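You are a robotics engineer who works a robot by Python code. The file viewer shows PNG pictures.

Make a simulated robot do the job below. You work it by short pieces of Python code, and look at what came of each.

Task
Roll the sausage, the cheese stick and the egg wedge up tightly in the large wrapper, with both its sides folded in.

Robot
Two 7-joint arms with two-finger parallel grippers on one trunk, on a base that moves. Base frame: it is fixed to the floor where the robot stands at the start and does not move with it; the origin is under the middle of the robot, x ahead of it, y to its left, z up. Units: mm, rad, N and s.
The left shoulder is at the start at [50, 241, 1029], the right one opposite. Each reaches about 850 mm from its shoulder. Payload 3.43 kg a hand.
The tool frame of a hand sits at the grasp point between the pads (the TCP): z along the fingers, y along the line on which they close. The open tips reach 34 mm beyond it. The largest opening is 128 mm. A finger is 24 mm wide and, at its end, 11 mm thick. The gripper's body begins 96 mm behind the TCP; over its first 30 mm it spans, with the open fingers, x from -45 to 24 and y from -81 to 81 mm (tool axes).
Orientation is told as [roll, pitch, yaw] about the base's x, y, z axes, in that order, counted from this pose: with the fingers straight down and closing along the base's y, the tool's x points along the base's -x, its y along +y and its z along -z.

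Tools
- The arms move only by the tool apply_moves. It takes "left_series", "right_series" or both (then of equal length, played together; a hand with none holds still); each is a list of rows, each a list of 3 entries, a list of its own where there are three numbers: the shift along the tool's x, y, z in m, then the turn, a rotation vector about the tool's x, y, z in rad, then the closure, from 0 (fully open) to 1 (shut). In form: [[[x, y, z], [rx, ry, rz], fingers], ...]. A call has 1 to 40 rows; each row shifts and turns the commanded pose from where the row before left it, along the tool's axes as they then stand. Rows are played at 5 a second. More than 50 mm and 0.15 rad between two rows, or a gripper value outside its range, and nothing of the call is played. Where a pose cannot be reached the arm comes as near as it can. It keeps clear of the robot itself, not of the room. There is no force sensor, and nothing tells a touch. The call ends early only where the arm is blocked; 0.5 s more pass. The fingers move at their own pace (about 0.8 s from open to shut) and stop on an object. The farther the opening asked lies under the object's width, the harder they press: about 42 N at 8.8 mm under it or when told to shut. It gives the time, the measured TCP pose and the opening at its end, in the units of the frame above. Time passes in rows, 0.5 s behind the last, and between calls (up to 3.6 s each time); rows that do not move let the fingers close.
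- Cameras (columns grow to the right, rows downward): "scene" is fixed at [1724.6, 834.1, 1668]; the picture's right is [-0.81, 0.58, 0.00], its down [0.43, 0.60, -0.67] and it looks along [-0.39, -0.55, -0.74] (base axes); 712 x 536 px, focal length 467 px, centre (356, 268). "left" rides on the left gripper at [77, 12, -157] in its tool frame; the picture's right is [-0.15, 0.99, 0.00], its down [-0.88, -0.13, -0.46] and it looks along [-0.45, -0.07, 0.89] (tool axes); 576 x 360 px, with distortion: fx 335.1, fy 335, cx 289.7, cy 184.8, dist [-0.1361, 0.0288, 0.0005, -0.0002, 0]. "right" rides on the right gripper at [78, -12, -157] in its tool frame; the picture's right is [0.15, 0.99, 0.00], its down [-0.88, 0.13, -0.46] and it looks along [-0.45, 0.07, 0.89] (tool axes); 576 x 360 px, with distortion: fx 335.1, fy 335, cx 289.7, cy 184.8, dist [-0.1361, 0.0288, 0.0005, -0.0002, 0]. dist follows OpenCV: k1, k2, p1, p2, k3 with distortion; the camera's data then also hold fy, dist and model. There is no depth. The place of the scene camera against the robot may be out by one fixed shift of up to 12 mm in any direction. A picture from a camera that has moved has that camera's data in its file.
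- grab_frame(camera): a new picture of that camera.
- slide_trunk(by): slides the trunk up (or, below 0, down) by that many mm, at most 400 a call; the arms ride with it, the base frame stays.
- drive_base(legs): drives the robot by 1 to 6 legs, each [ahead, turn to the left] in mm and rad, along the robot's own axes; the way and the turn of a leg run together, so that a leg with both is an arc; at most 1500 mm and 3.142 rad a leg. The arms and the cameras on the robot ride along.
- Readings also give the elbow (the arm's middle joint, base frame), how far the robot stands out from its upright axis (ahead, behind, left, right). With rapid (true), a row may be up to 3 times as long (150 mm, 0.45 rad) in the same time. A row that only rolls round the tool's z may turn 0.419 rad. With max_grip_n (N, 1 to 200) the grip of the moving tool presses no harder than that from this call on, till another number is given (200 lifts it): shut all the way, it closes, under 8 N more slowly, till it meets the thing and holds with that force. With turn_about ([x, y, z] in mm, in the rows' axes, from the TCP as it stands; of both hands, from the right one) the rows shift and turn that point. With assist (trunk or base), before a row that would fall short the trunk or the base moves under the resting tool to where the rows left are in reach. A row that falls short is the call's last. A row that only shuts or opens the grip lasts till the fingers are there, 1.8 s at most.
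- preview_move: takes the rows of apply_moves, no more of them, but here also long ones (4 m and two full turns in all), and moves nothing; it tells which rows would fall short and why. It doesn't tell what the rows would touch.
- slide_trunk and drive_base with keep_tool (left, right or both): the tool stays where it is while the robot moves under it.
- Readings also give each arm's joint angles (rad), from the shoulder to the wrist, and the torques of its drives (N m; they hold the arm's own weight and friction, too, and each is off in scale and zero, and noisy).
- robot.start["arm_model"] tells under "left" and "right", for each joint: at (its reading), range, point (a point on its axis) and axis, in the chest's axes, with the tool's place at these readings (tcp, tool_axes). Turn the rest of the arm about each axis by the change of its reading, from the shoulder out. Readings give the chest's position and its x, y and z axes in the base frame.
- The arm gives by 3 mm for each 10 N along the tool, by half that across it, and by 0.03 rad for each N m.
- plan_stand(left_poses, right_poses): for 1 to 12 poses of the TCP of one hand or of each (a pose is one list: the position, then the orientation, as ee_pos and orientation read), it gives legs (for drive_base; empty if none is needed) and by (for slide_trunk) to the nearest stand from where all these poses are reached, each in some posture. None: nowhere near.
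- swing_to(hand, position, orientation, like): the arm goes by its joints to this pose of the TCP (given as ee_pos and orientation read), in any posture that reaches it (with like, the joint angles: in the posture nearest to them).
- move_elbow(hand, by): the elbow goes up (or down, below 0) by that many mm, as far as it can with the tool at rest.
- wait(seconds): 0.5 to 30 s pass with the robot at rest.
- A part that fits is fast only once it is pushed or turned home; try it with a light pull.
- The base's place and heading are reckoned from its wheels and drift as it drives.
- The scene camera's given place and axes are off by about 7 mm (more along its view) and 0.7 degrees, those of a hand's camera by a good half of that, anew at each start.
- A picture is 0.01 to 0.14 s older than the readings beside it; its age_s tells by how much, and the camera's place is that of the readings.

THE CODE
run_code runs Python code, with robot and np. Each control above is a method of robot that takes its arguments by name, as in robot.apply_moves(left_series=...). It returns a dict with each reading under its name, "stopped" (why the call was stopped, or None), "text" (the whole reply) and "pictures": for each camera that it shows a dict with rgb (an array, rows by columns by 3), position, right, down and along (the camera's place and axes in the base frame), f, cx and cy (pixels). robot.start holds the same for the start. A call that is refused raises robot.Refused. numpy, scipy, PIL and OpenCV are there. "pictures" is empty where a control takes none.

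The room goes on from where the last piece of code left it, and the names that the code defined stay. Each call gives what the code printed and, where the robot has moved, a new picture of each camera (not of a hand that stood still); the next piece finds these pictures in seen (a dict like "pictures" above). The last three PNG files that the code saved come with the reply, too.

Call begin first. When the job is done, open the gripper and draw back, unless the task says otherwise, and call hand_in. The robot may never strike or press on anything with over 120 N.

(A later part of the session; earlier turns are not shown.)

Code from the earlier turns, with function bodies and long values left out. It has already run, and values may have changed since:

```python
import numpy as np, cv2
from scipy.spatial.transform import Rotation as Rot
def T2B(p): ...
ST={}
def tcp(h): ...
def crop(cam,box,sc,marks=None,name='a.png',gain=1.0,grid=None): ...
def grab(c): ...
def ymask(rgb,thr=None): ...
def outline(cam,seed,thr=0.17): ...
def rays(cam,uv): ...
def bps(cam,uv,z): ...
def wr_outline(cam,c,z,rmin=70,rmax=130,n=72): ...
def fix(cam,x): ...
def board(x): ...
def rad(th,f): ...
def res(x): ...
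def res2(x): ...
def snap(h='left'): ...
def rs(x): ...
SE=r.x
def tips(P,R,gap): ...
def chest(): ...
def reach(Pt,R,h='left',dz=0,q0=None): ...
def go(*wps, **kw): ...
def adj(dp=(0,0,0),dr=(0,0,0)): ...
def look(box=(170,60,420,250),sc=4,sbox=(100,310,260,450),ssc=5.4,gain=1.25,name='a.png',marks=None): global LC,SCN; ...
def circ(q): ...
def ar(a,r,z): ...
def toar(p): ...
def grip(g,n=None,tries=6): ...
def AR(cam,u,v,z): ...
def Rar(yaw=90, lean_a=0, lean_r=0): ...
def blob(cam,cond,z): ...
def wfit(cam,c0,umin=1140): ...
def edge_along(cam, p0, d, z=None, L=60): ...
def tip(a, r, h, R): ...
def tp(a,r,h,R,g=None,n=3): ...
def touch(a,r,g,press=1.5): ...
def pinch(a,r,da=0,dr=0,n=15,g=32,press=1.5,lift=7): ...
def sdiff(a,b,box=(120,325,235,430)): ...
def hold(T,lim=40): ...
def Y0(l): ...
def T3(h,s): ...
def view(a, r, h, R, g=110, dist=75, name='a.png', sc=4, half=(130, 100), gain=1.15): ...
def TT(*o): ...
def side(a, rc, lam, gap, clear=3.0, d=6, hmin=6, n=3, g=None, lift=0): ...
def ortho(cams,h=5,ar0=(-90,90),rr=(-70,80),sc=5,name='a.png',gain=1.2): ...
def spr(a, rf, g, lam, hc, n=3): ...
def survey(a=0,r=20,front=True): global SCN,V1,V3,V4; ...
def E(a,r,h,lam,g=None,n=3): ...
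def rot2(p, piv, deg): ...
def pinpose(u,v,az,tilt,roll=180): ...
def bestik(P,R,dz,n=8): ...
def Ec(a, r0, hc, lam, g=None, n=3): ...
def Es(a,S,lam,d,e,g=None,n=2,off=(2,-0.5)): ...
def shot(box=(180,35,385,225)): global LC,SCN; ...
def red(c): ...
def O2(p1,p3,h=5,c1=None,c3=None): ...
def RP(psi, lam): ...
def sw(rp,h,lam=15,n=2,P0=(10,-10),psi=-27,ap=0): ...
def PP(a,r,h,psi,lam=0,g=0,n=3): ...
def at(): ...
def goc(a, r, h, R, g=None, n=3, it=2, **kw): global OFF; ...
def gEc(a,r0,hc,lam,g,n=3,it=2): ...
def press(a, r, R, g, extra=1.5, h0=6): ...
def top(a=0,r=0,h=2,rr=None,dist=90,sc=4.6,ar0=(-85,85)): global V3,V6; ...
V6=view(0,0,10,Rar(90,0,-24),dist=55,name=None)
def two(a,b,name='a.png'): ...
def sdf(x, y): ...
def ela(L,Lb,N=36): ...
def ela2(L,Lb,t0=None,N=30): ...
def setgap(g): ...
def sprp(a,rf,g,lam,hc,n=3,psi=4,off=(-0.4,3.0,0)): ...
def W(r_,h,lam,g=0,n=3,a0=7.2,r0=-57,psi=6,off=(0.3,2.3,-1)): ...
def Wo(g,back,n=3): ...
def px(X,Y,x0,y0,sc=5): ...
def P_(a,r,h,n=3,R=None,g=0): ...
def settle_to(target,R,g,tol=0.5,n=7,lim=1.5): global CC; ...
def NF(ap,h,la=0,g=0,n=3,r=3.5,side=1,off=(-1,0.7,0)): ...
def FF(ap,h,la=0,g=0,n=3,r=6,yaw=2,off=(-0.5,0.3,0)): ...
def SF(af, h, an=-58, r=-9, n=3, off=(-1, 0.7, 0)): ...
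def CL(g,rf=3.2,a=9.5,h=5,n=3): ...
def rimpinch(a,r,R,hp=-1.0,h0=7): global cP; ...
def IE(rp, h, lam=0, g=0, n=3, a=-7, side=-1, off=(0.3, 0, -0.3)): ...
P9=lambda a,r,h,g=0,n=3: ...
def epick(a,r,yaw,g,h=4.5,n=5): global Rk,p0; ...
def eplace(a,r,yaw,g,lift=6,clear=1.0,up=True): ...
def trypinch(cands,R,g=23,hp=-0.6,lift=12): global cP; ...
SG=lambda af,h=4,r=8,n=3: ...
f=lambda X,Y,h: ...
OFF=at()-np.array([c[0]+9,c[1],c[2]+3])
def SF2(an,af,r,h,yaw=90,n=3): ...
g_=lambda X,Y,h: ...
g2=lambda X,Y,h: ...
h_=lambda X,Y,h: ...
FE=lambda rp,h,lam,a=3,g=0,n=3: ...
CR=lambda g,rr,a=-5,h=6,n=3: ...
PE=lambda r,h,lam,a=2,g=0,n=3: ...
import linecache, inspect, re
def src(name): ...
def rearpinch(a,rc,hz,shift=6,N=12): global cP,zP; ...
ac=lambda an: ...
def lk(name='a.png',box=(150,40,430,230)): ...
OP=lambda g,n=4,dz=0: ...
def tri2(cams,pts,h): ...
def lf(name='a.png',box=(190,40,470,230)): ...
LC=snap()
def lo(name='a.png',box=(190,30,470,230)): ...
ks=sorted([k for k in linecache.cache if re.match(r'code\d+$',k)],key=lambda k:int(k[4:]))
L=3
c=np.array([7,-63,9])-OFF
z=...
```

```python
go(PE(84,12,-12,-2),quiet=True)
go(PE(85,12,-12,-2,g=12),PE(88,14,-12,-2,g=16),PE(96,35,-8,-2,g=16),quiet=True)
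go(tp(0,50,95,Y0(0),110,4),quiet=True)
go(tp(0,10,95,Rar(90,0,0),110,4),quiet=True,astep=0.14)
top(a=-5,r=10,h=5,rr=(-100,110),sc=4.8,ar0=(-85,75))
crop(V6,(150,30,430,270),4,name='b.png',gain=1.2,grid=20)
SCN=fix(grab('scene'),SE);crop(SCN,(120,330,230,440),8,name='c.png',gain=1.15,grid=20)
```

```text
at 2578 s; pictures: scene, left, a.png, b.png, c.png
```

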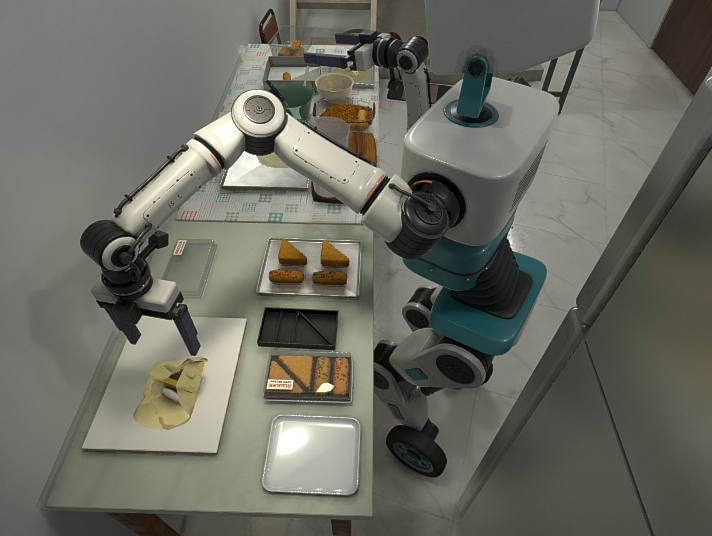

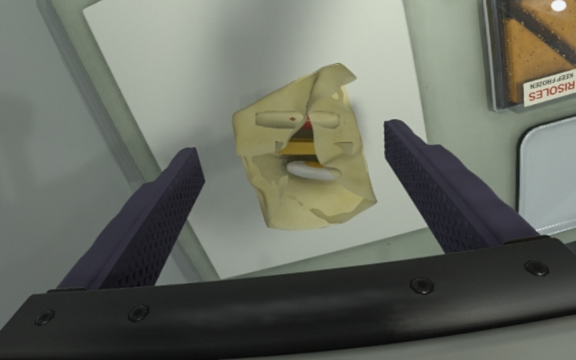

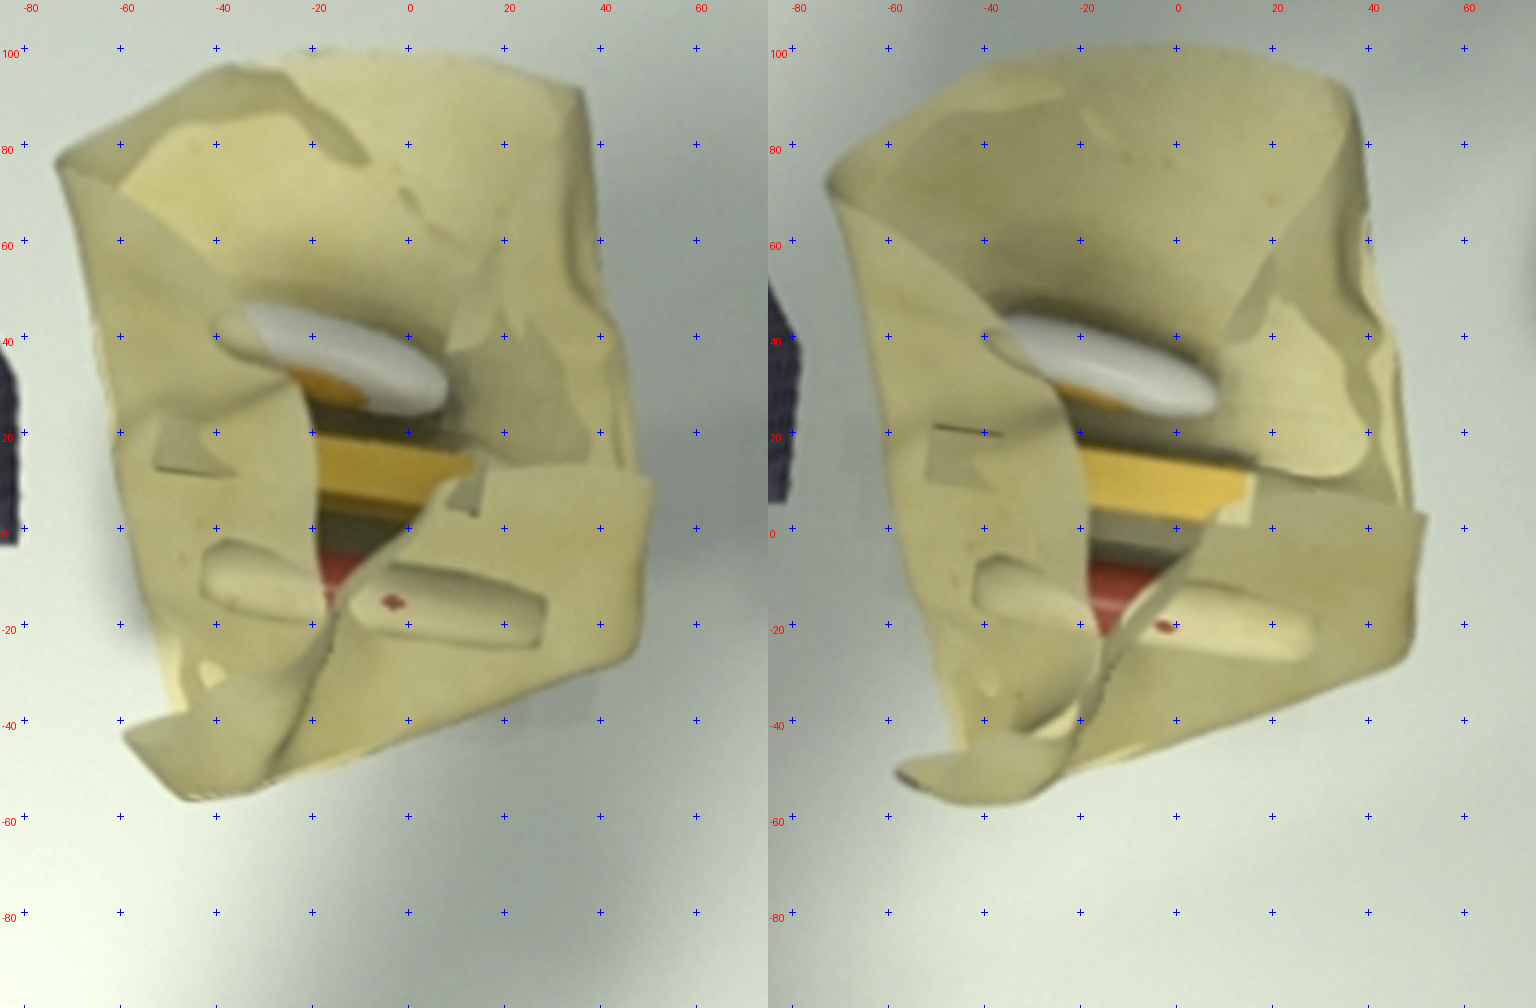

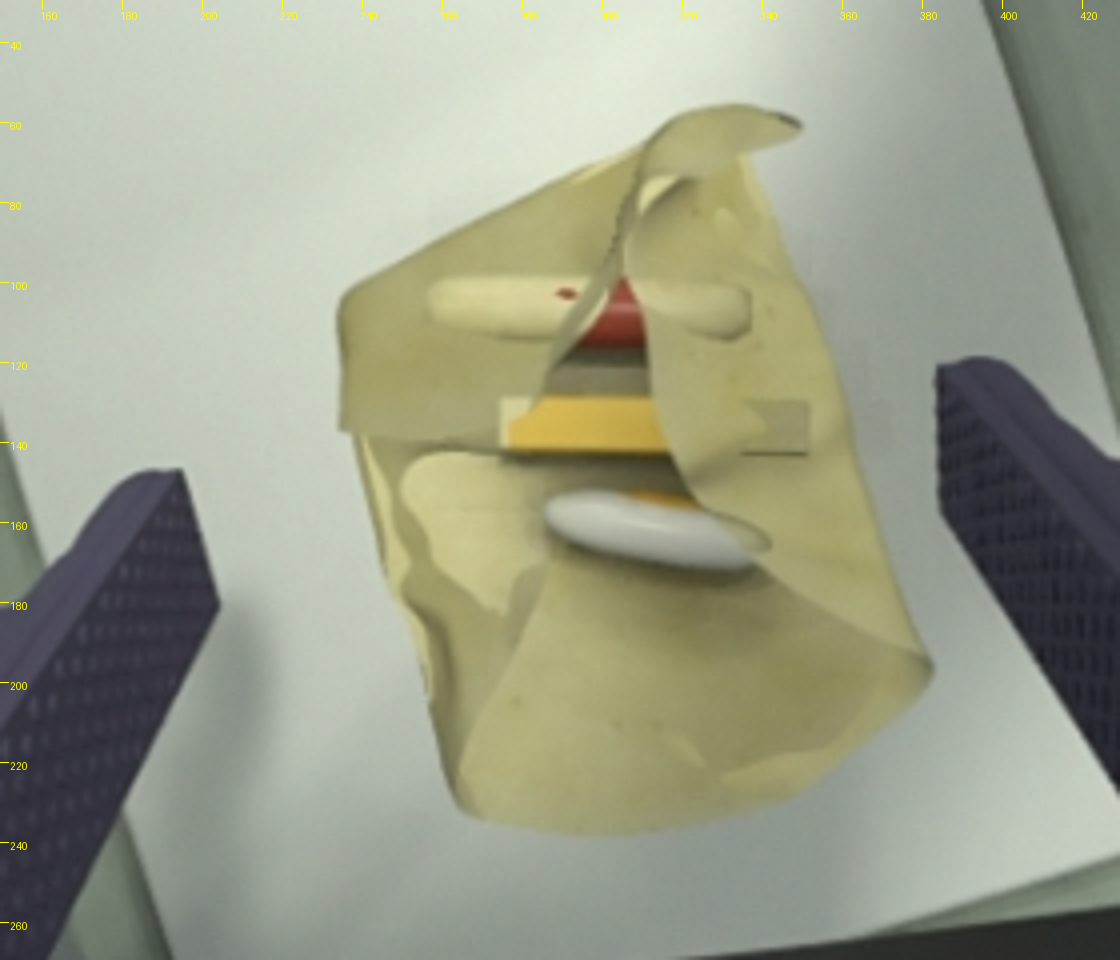

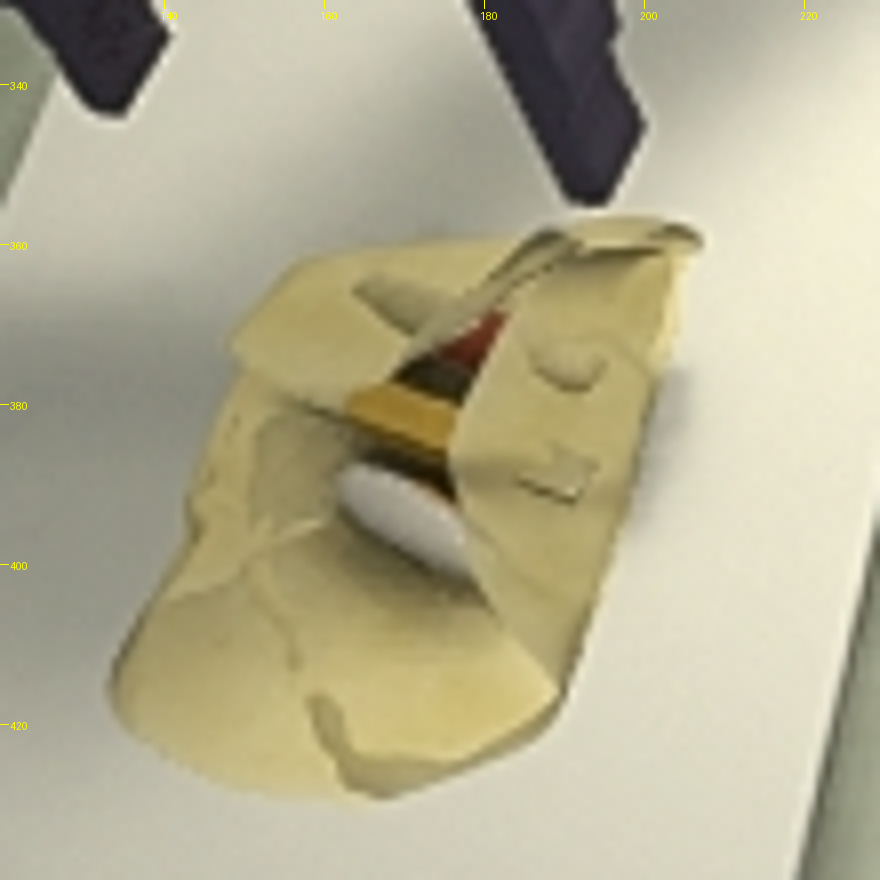

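```python
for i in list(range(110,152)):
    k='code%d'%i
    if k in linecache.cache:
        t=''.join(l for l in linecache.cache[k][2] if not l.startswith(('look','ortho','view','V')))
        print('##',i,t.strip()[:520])
def reach(a,r,h,R):
    P,R0=tcp('left');Pt=T2B(tip(a,r,h,R))
    d=R0.T@(Pt-P)/1000;w=Rot.from_matrix(R0.T@R).as_rotvec()
    return robot.preview_move(left_series=[[list(map(float,d)),list(map(float,w)),0.5]])['text']
for r_ in (-60,-30,0):
    for l in (-45,-55,38,45):
        print(r_,l,reach(-5,r_,20,Y0(l))[:170].replace('\n',' '))
```

```text
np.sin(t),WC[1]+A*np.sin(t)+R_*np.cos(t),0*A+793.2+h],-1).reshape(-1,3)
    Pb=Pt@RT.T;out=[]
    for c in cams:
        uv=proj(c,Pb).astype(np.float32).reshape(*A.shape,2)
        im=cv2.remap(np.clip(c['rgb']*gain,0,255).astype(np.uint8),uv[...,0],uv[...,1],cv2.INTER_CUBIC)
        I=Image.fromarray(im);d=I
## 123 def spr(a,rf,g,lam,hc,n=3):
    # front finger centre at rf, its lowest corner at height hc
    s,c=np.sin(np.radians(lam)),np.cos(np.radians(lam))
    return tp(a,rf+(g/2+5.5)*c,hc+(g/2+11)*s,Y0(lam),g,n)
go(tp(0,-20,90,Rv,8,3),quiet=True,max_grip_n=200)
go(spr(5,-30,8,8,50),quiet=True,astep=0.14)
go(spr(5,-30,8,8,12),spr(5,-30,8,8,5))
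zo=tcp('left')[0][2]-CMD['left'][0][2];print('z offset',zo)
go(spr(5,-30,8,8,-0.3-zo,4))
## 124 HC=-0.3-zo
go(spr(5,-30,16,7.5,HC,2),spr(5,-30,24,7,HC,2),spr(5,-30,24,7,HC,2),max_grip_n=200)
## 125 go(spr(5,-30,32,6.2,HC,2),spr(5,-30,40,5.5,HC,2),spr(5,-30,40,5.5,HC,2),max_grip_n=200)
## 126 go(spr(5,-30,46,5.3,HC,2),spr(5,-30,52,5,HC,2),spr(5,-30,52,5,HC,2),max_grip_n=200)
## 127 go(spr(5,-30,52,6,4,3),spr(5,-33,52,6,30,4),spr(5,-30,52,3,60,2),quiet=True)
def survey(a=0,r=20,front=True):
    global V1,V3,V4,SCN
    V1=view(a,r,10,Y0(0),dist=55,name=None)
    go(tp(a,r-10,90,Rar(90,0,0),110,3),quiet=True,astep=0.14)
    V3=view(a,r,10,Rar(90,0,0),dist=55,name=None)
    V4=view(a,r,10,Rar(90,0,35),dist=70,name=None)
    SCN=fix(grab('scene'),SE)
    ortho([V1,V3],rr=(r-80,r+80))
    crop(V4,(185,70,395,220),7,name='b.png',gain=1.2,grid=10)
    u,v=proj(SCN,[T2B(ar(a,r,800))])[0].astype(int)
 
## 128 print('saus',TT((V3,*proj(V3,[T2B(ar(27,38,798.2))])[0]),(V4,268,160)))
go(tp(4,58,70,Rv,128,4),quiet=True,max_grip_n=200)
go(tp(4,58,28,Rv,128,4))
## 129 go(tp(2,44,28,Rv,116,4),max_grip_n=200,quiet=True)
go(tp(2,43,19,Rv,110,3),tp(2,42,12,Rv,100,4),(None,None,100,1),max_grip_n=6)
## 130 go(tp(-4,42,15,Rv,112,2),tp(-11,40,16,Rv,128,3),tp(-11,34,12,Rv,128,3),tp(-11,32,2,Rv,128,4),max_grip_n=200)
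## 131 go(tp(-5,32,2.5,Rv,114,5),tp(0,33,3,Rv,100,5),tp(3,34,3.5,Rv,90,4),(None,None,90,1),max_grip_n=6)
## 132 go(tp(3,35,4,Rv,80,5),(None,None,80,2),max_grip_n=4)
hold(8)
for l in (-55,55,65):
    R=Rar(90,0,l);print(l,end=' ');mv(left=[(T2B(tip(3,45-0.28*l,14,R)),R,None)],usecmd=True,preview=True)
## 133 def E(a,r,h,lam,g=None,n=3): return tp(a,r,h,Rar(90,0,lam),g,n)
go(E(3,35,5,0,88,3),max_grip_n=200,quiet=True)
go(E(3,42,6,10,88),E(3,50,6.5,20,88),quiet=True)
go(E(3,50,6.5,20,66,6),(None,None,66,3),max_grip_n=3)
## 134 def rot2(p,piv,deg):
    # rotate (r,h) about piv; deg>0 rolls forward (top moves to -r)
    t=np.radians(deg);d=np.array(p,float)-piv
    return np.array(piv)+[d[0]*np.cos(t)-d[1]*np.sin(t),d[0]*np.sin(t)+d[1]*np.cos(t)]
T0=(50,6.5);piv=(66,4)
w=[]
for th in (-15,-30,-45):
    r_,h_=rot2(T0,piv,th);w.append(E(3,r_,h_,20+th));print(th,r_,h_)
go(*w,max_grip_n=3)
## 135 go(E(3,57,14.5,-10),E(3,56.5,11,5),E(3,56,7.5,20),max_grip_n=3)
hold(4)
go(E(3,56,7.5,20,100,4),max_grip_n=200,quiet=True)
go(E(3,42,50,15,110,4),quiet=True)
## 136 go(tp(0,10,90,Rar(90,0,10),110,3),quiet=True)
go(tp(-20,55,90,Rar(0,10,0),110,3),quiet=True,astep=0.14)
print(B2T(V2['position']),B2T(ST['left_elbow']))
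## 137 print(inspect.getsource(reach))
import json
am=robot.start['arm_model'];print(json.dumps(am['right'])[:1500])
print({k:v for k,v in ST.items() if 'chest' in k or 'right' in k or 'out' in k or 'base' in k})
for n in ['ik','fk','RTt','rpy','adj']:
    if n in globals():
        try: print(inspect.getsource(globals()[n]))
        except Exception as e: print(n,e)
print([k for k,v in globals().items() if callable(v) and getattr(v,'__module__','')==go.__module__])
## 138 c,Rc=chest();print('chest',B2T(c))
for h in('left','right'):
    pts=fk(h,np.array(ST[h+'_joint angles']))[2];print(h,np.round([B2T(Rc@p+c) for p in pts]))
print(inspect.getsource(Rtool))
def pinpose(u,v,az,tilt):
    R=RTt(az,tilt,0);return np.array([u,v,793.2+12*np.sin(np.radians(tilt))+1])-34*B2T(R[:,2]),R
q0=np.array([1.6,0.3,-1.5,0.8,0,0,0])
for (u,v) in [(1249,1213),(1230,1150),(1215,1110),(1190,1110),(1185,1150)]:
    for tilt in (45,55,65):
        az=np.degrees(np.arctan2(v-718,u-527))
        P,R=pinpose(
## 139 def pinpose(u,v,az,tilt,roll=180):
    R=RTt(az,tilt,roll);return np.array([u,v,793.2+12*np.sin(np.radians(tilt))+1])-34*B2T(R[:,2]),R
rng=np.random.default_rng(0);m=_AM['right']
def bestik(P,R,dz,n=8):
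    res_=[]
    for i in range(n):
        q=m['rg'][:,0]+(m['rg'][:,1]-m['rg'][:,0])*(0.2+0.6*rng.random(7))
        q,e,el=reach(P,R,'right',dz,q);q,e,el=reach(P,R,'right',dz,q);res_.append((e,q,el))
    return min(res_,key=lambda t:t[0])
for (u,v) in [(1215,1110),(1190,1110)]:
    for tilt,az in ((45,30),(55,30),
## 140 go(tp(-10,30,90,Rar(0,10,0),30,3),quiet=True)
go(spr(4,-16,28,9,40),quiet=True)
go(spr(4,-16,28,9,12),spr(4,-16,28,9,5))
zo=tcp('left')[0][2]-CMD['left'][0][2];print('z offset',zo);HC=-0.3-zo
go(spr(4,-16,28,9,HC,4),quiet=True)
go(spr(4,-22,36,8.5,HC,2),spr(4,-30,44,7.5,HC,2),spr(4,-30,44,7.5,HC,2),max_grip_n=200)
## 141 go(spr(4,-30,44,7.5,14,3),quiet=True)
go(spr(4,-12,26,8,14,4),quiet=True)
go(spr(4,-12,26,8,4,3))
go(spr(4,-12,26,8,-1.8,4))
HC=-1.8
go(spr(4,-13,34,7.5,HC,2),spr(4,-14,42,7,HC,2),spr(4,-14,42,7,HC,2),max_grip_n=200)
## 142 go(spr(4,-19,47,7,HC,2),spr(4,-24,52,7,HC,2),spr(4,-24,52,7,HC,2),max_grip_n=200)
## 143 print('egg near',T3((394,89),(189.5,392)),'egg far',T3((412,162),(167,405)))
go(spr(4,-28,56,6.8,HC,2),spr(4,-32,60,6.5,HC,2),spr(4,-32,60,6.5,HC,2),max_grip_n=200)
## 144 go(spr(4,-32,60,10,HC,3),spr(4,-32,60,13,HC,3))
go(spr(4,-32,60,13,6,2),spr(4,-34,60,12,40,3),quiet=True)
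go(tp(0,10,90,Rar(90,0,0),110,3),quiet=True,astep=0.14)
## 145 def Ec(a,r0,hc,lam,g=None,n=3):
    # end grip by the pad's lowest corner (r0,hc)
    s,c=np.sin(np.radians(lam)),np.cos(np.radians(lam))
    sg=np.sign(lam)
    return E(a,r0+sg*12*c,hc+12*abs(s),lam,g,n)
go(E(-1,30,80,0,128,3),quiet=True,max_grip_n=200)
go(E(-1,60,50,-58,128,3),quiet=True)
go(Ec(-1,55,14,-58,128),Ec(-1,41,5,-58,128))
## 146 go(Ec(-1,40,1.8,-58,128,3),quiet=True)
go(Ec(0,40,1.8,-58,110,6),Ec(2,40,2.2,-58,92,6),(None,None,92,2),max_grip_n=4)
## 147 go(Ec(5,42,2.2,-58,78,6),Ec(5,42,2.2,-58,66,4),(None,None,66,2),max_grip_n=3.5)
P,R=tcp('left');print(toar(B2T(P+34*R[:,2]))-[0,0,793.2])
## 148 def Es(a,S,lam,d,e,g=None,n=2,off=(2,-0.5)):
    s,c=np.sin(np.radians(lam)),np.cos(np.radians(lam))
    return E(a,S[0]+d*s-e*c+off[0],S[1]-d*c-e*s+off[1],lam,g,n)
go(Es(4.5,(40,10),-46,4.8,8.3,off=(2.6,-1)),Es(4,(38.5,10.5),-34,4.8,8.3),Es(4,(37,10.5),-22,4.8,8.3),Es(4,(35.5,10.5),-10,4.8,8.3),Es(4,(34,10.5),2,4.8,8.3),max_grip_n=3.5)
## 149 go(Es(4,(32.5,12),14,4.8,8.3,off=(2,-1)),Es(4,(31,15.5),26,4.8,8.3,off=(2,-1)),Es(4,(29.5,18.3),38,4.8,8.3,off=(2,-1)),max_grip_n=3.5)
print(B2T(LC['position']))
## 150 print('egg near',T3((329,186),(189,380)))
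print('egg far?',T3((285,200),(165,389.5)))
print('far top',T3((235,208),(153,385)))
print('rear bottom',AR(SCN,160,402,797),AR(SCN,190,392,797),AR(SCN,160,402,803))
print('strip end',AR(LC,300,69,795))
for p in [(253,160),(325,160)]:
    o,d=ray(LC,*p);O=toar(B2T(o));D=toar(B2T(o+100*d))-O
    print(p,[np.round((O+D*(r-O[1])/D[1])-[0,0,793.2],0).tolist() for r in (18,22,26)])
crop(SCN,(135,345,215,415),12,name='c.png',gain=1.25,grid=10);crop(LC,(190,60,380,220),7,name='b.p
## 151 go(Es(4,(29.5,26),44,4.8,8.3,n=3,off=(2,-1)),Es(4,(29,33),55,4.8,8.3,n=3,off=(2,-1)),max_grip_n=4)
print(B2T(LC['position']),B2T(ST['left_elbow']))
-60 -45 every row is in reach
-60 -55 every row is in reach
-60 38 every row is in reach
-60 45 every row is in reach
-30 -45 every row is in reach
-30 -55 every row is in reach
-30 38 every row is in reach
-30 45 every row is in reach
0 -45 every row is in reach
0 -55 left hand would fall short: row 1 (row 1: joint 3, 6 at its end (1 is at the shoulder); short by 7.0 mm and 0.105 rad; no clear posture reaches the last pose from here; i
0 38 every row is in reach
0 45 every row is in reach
at 2578 s; pictures: scene
```

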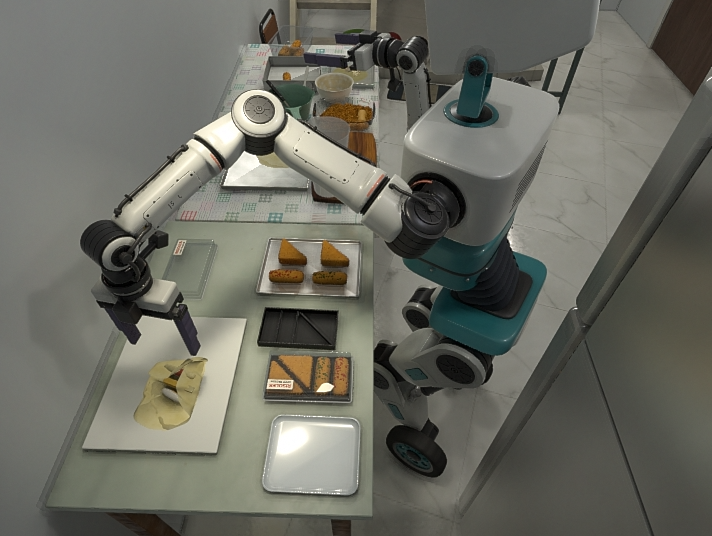

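```python
go(tp(0,10,95,Y0(0),10,4),quiet=True,astep=0.14)
go(tp(10,24,45,Y0(-10),3,4),quiet=True);setgap(3)
goc(10,24,22,Y0(-10),3,n=4,it=2)
go(tp(8-OFF[0],5-OFF[1],21.5-OFF[2],Y0(-10),3,5),tp(5-OFF[0],-15-OFF[1],22-OFF[2],Y0(-10),3,5),quiet=True);print(at())
lk('b.png',box=(150,20,430,230))
go(tp(3-OFF[0],-40-OFF[1],22-OFF[2],Y0(-10),3,5),tp(0-OFF[0],-60-OFF[1],16-OFF[2],Y0(-10),3,5),quiet=True);print(at())
lk(box=(150,20,430,230))
```

```text
gap set 2.3
at [ 9.5 23.3 22. ] off [ 1.5  0.8 -2. ] gap 2.3
[  6.6 -16.   21.4]
[ -0.2 -60.4  16.3]
at 2589 s; pictures: scene, left, b.png, a.png
```

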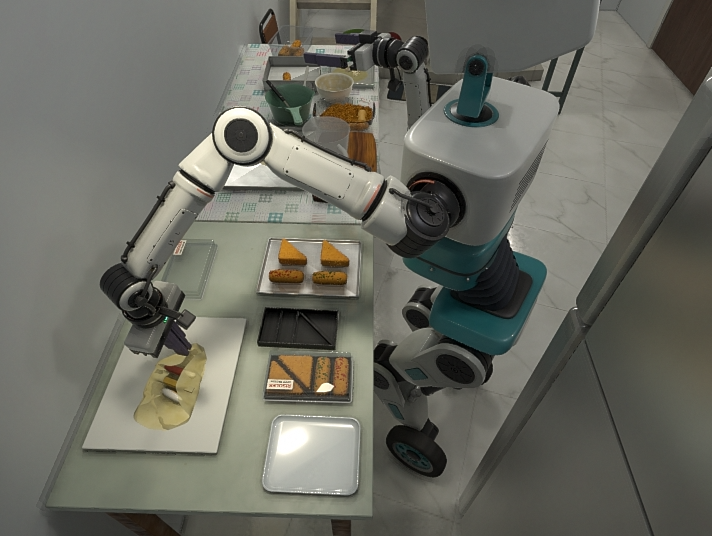

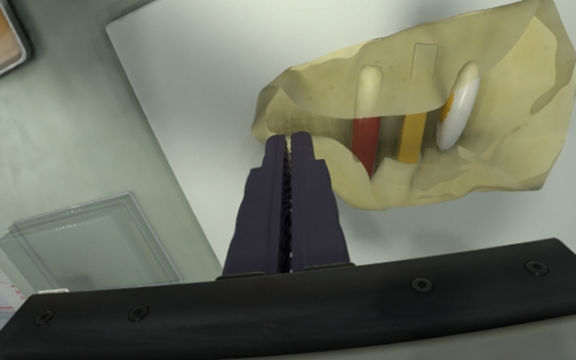

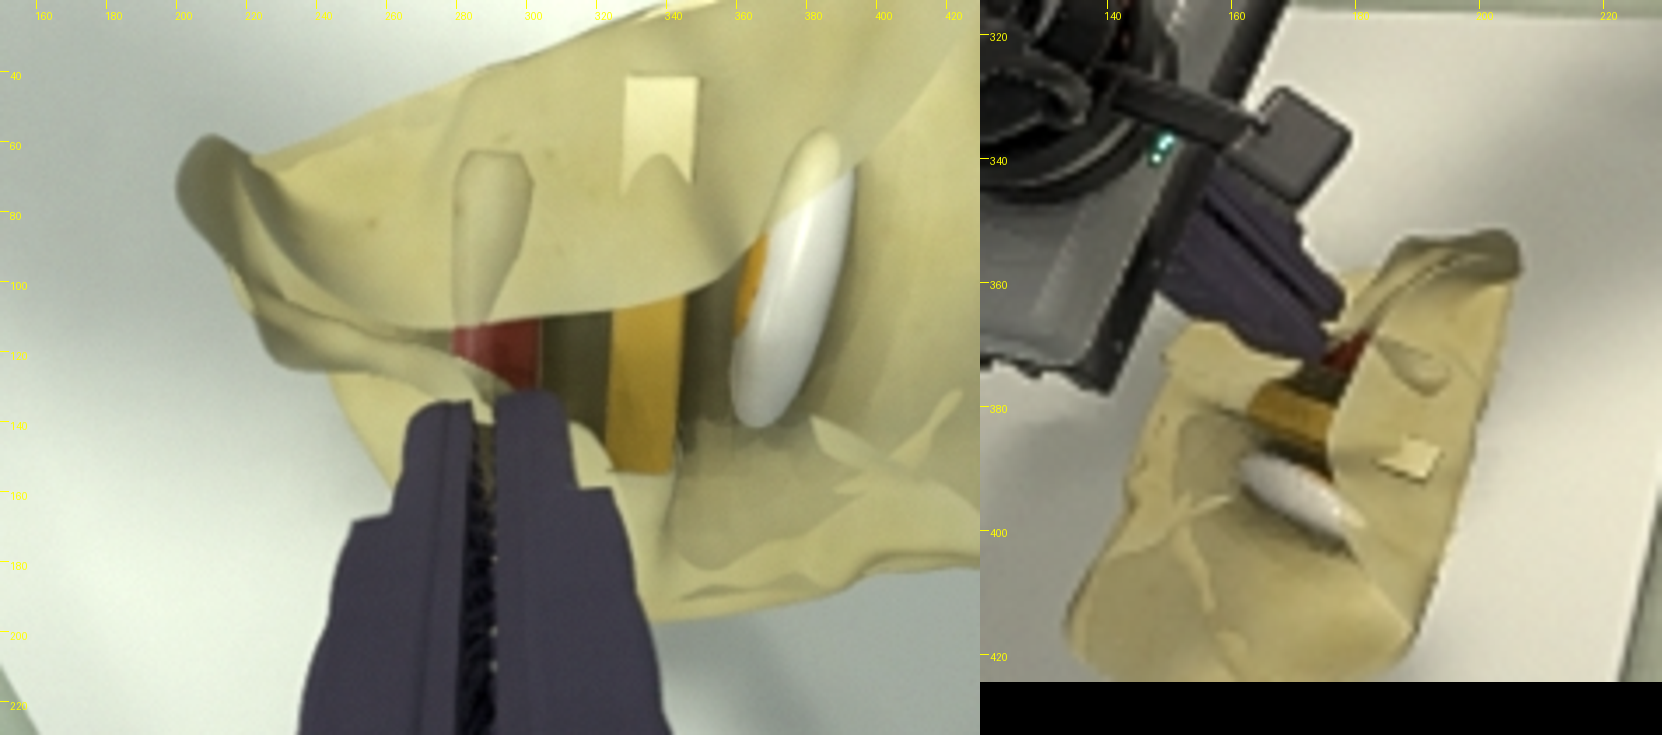

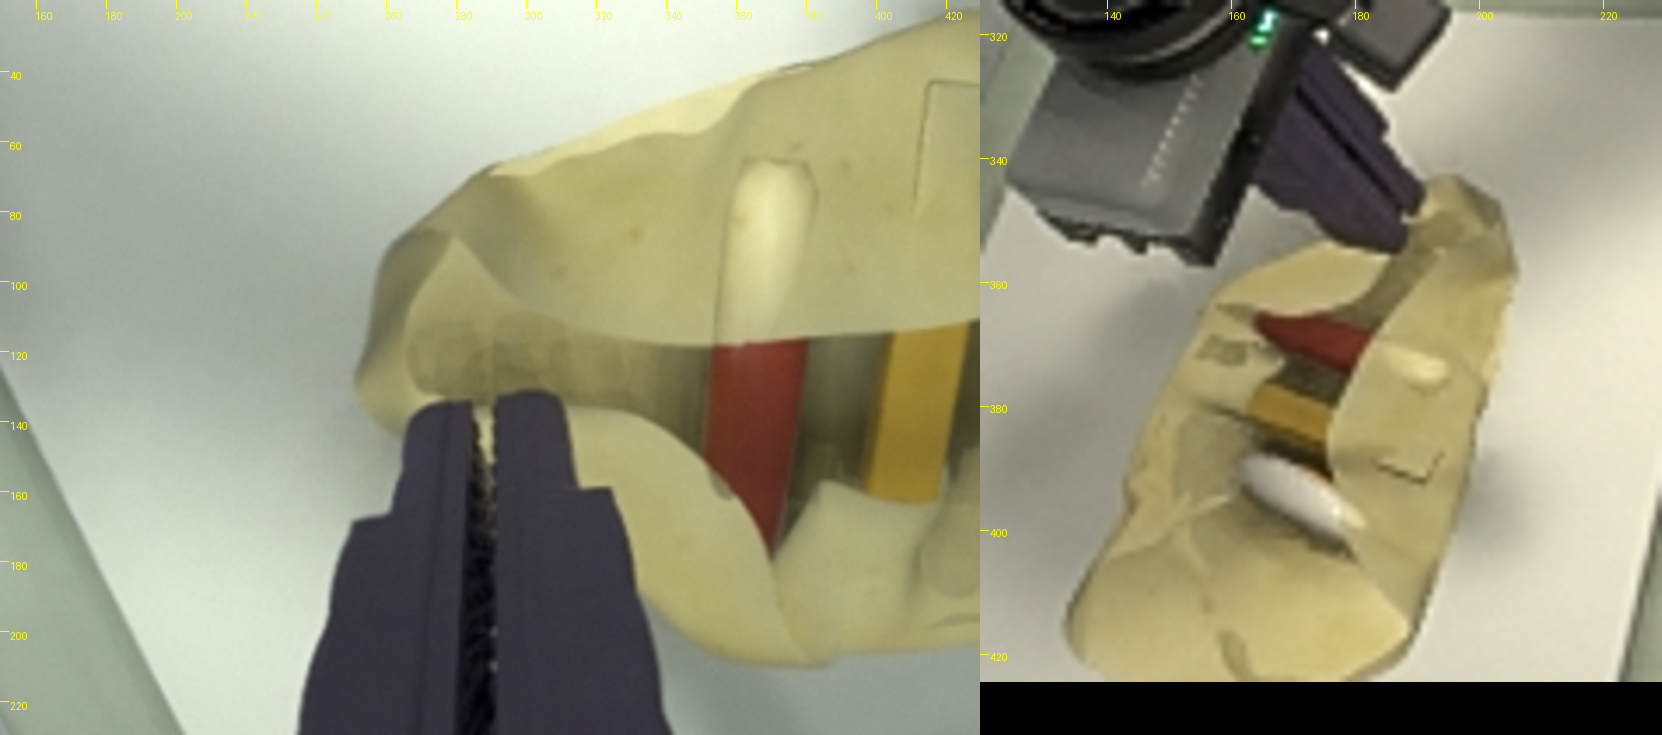

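```python
go(tp(14-OFF[0],-72-OFF[1],14-OFF[2],Y0(-10),3,4),tp(20,-76,50,Y0(0),3,4),quiet=True)
go(tp(0,-30,95,Y0(0),110,4),quiet=True)
go(tp(0,0,95,Rar(90,0,0),110,4),quiet=True,astep=0.14)
top(a=-5,r=-5,h=5,rr=(-105,110),sc=4.7,ar0=(-85,75))
SCN=fix(grab('scene'),SE);crop(SCN,(120,330,230,440),8,name='c.png',gain=1.15,grid=20)
```

```text
at 2597 s; pictures: scene, left, a.png, c.png
```

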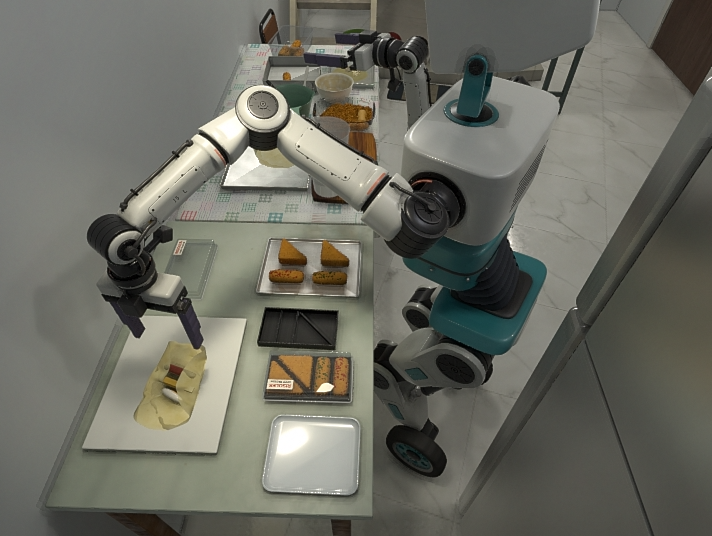

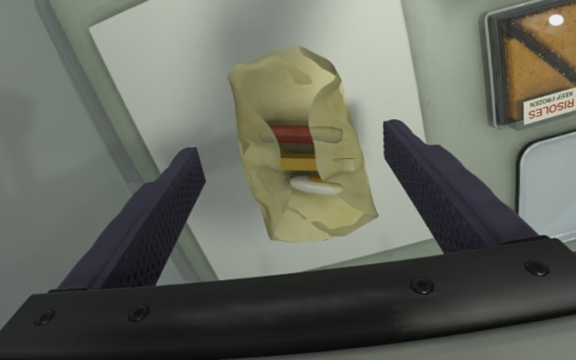

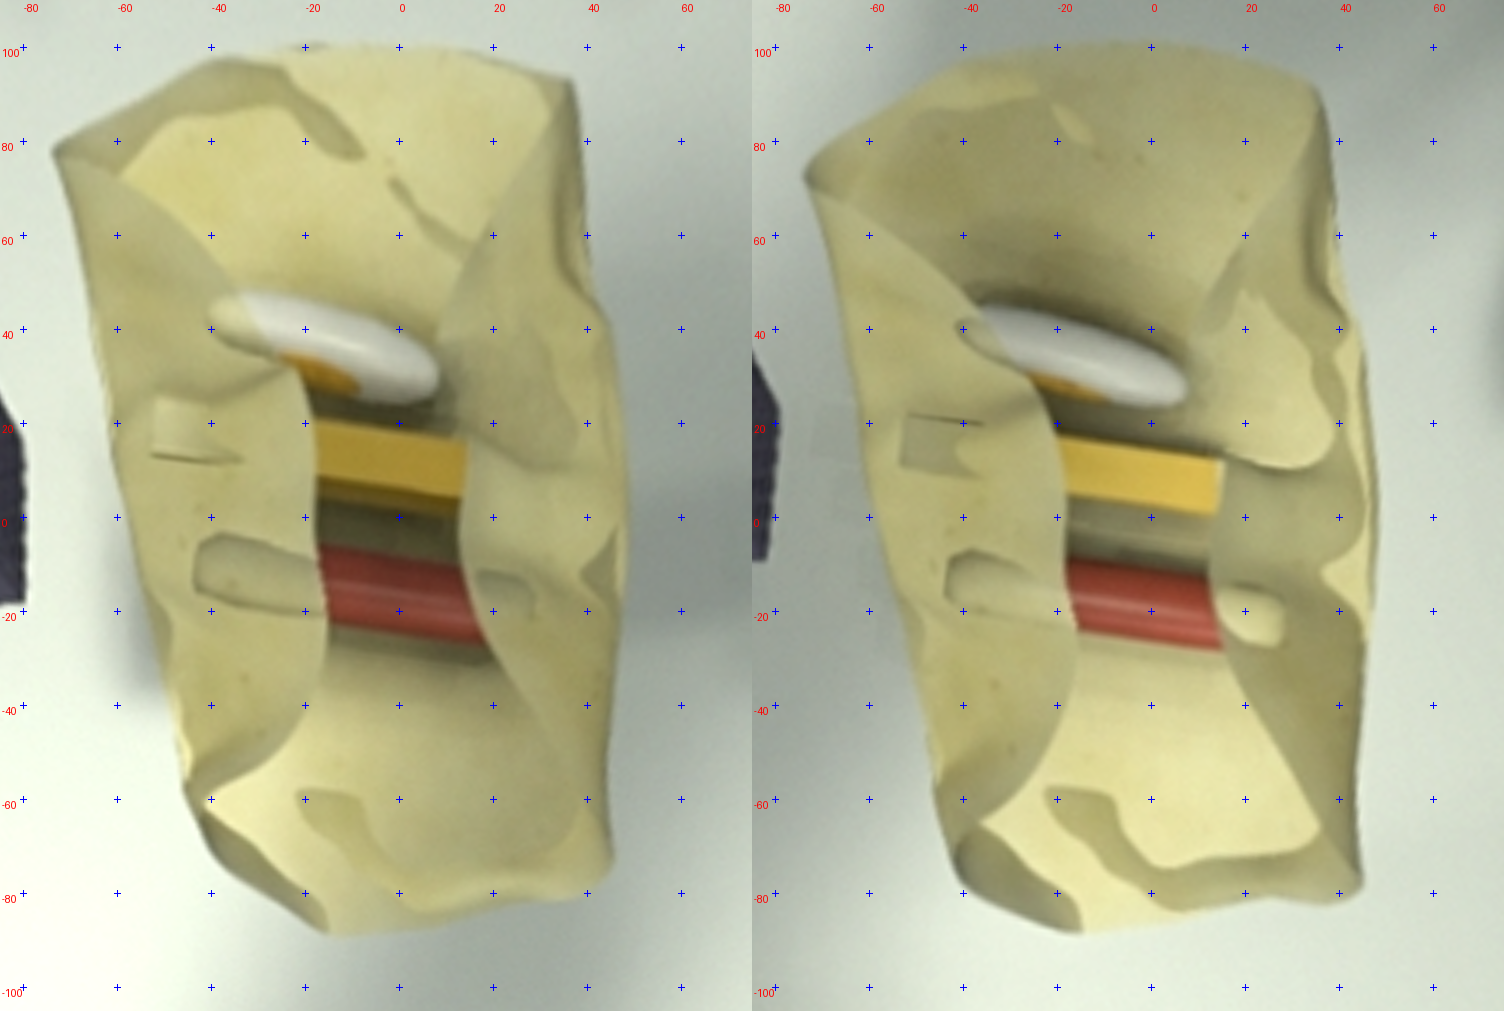

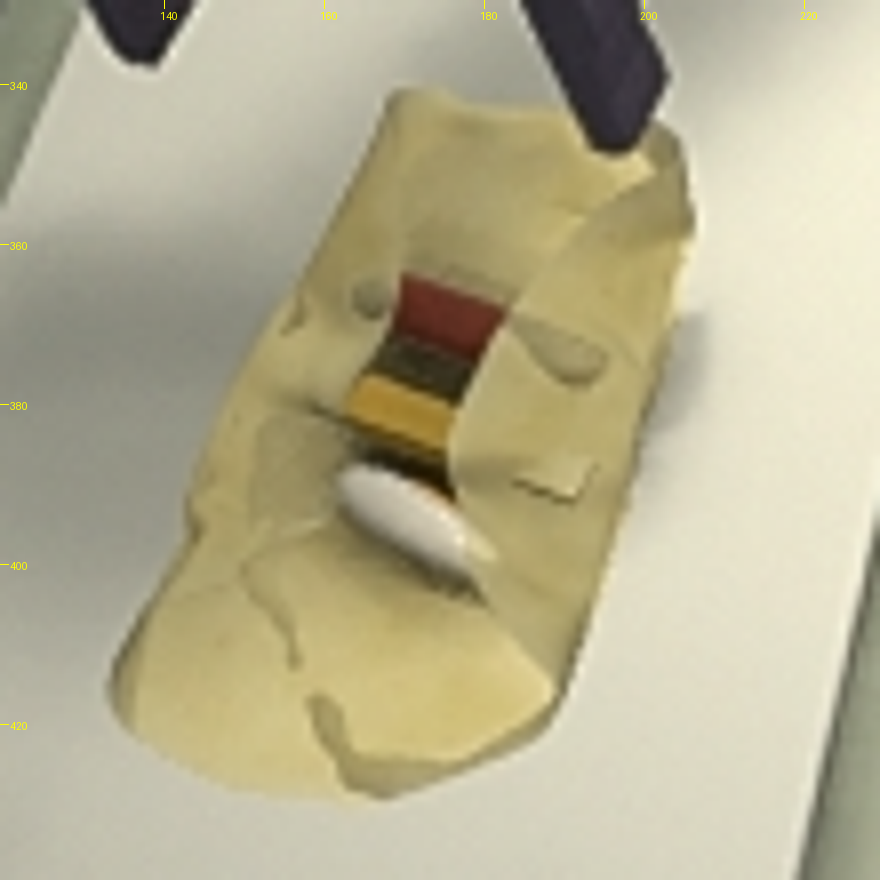

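```python
Rg=RP(-16,-24)
go(tp(-6,35,95,RP(-16,0),24,4),quiet=True,astep=0.14)
go(tp(-4,48,45,Rg,22,4),quiet=True);setgap(21)
zt=np.array([np.sin(np.radians(16))*np.sin(np.radians(24)),np.cos(np.radians(16))*np.sin(np.radians(24)),np.cos(np.radians(24))])
pg=np.array([-7,32,12.0])
goc(*(pg+zt*16),Rg,21,n=4,it=2)
look(box=(190,50,420,230),sc=4,sbox=(130,340,230,440),ssc=6.8)
ortho([LC],h=10,rr=(-30,70),ar0=(-65,55),sc=6.5,name='b.png')
```

```text
gap set 21.5
at [-4.9 37.7 26.3] off [ 1.8  0.2 -2.3] gap 21.5
at 2604 s; pictures: scene, left, a.png, b.png
```

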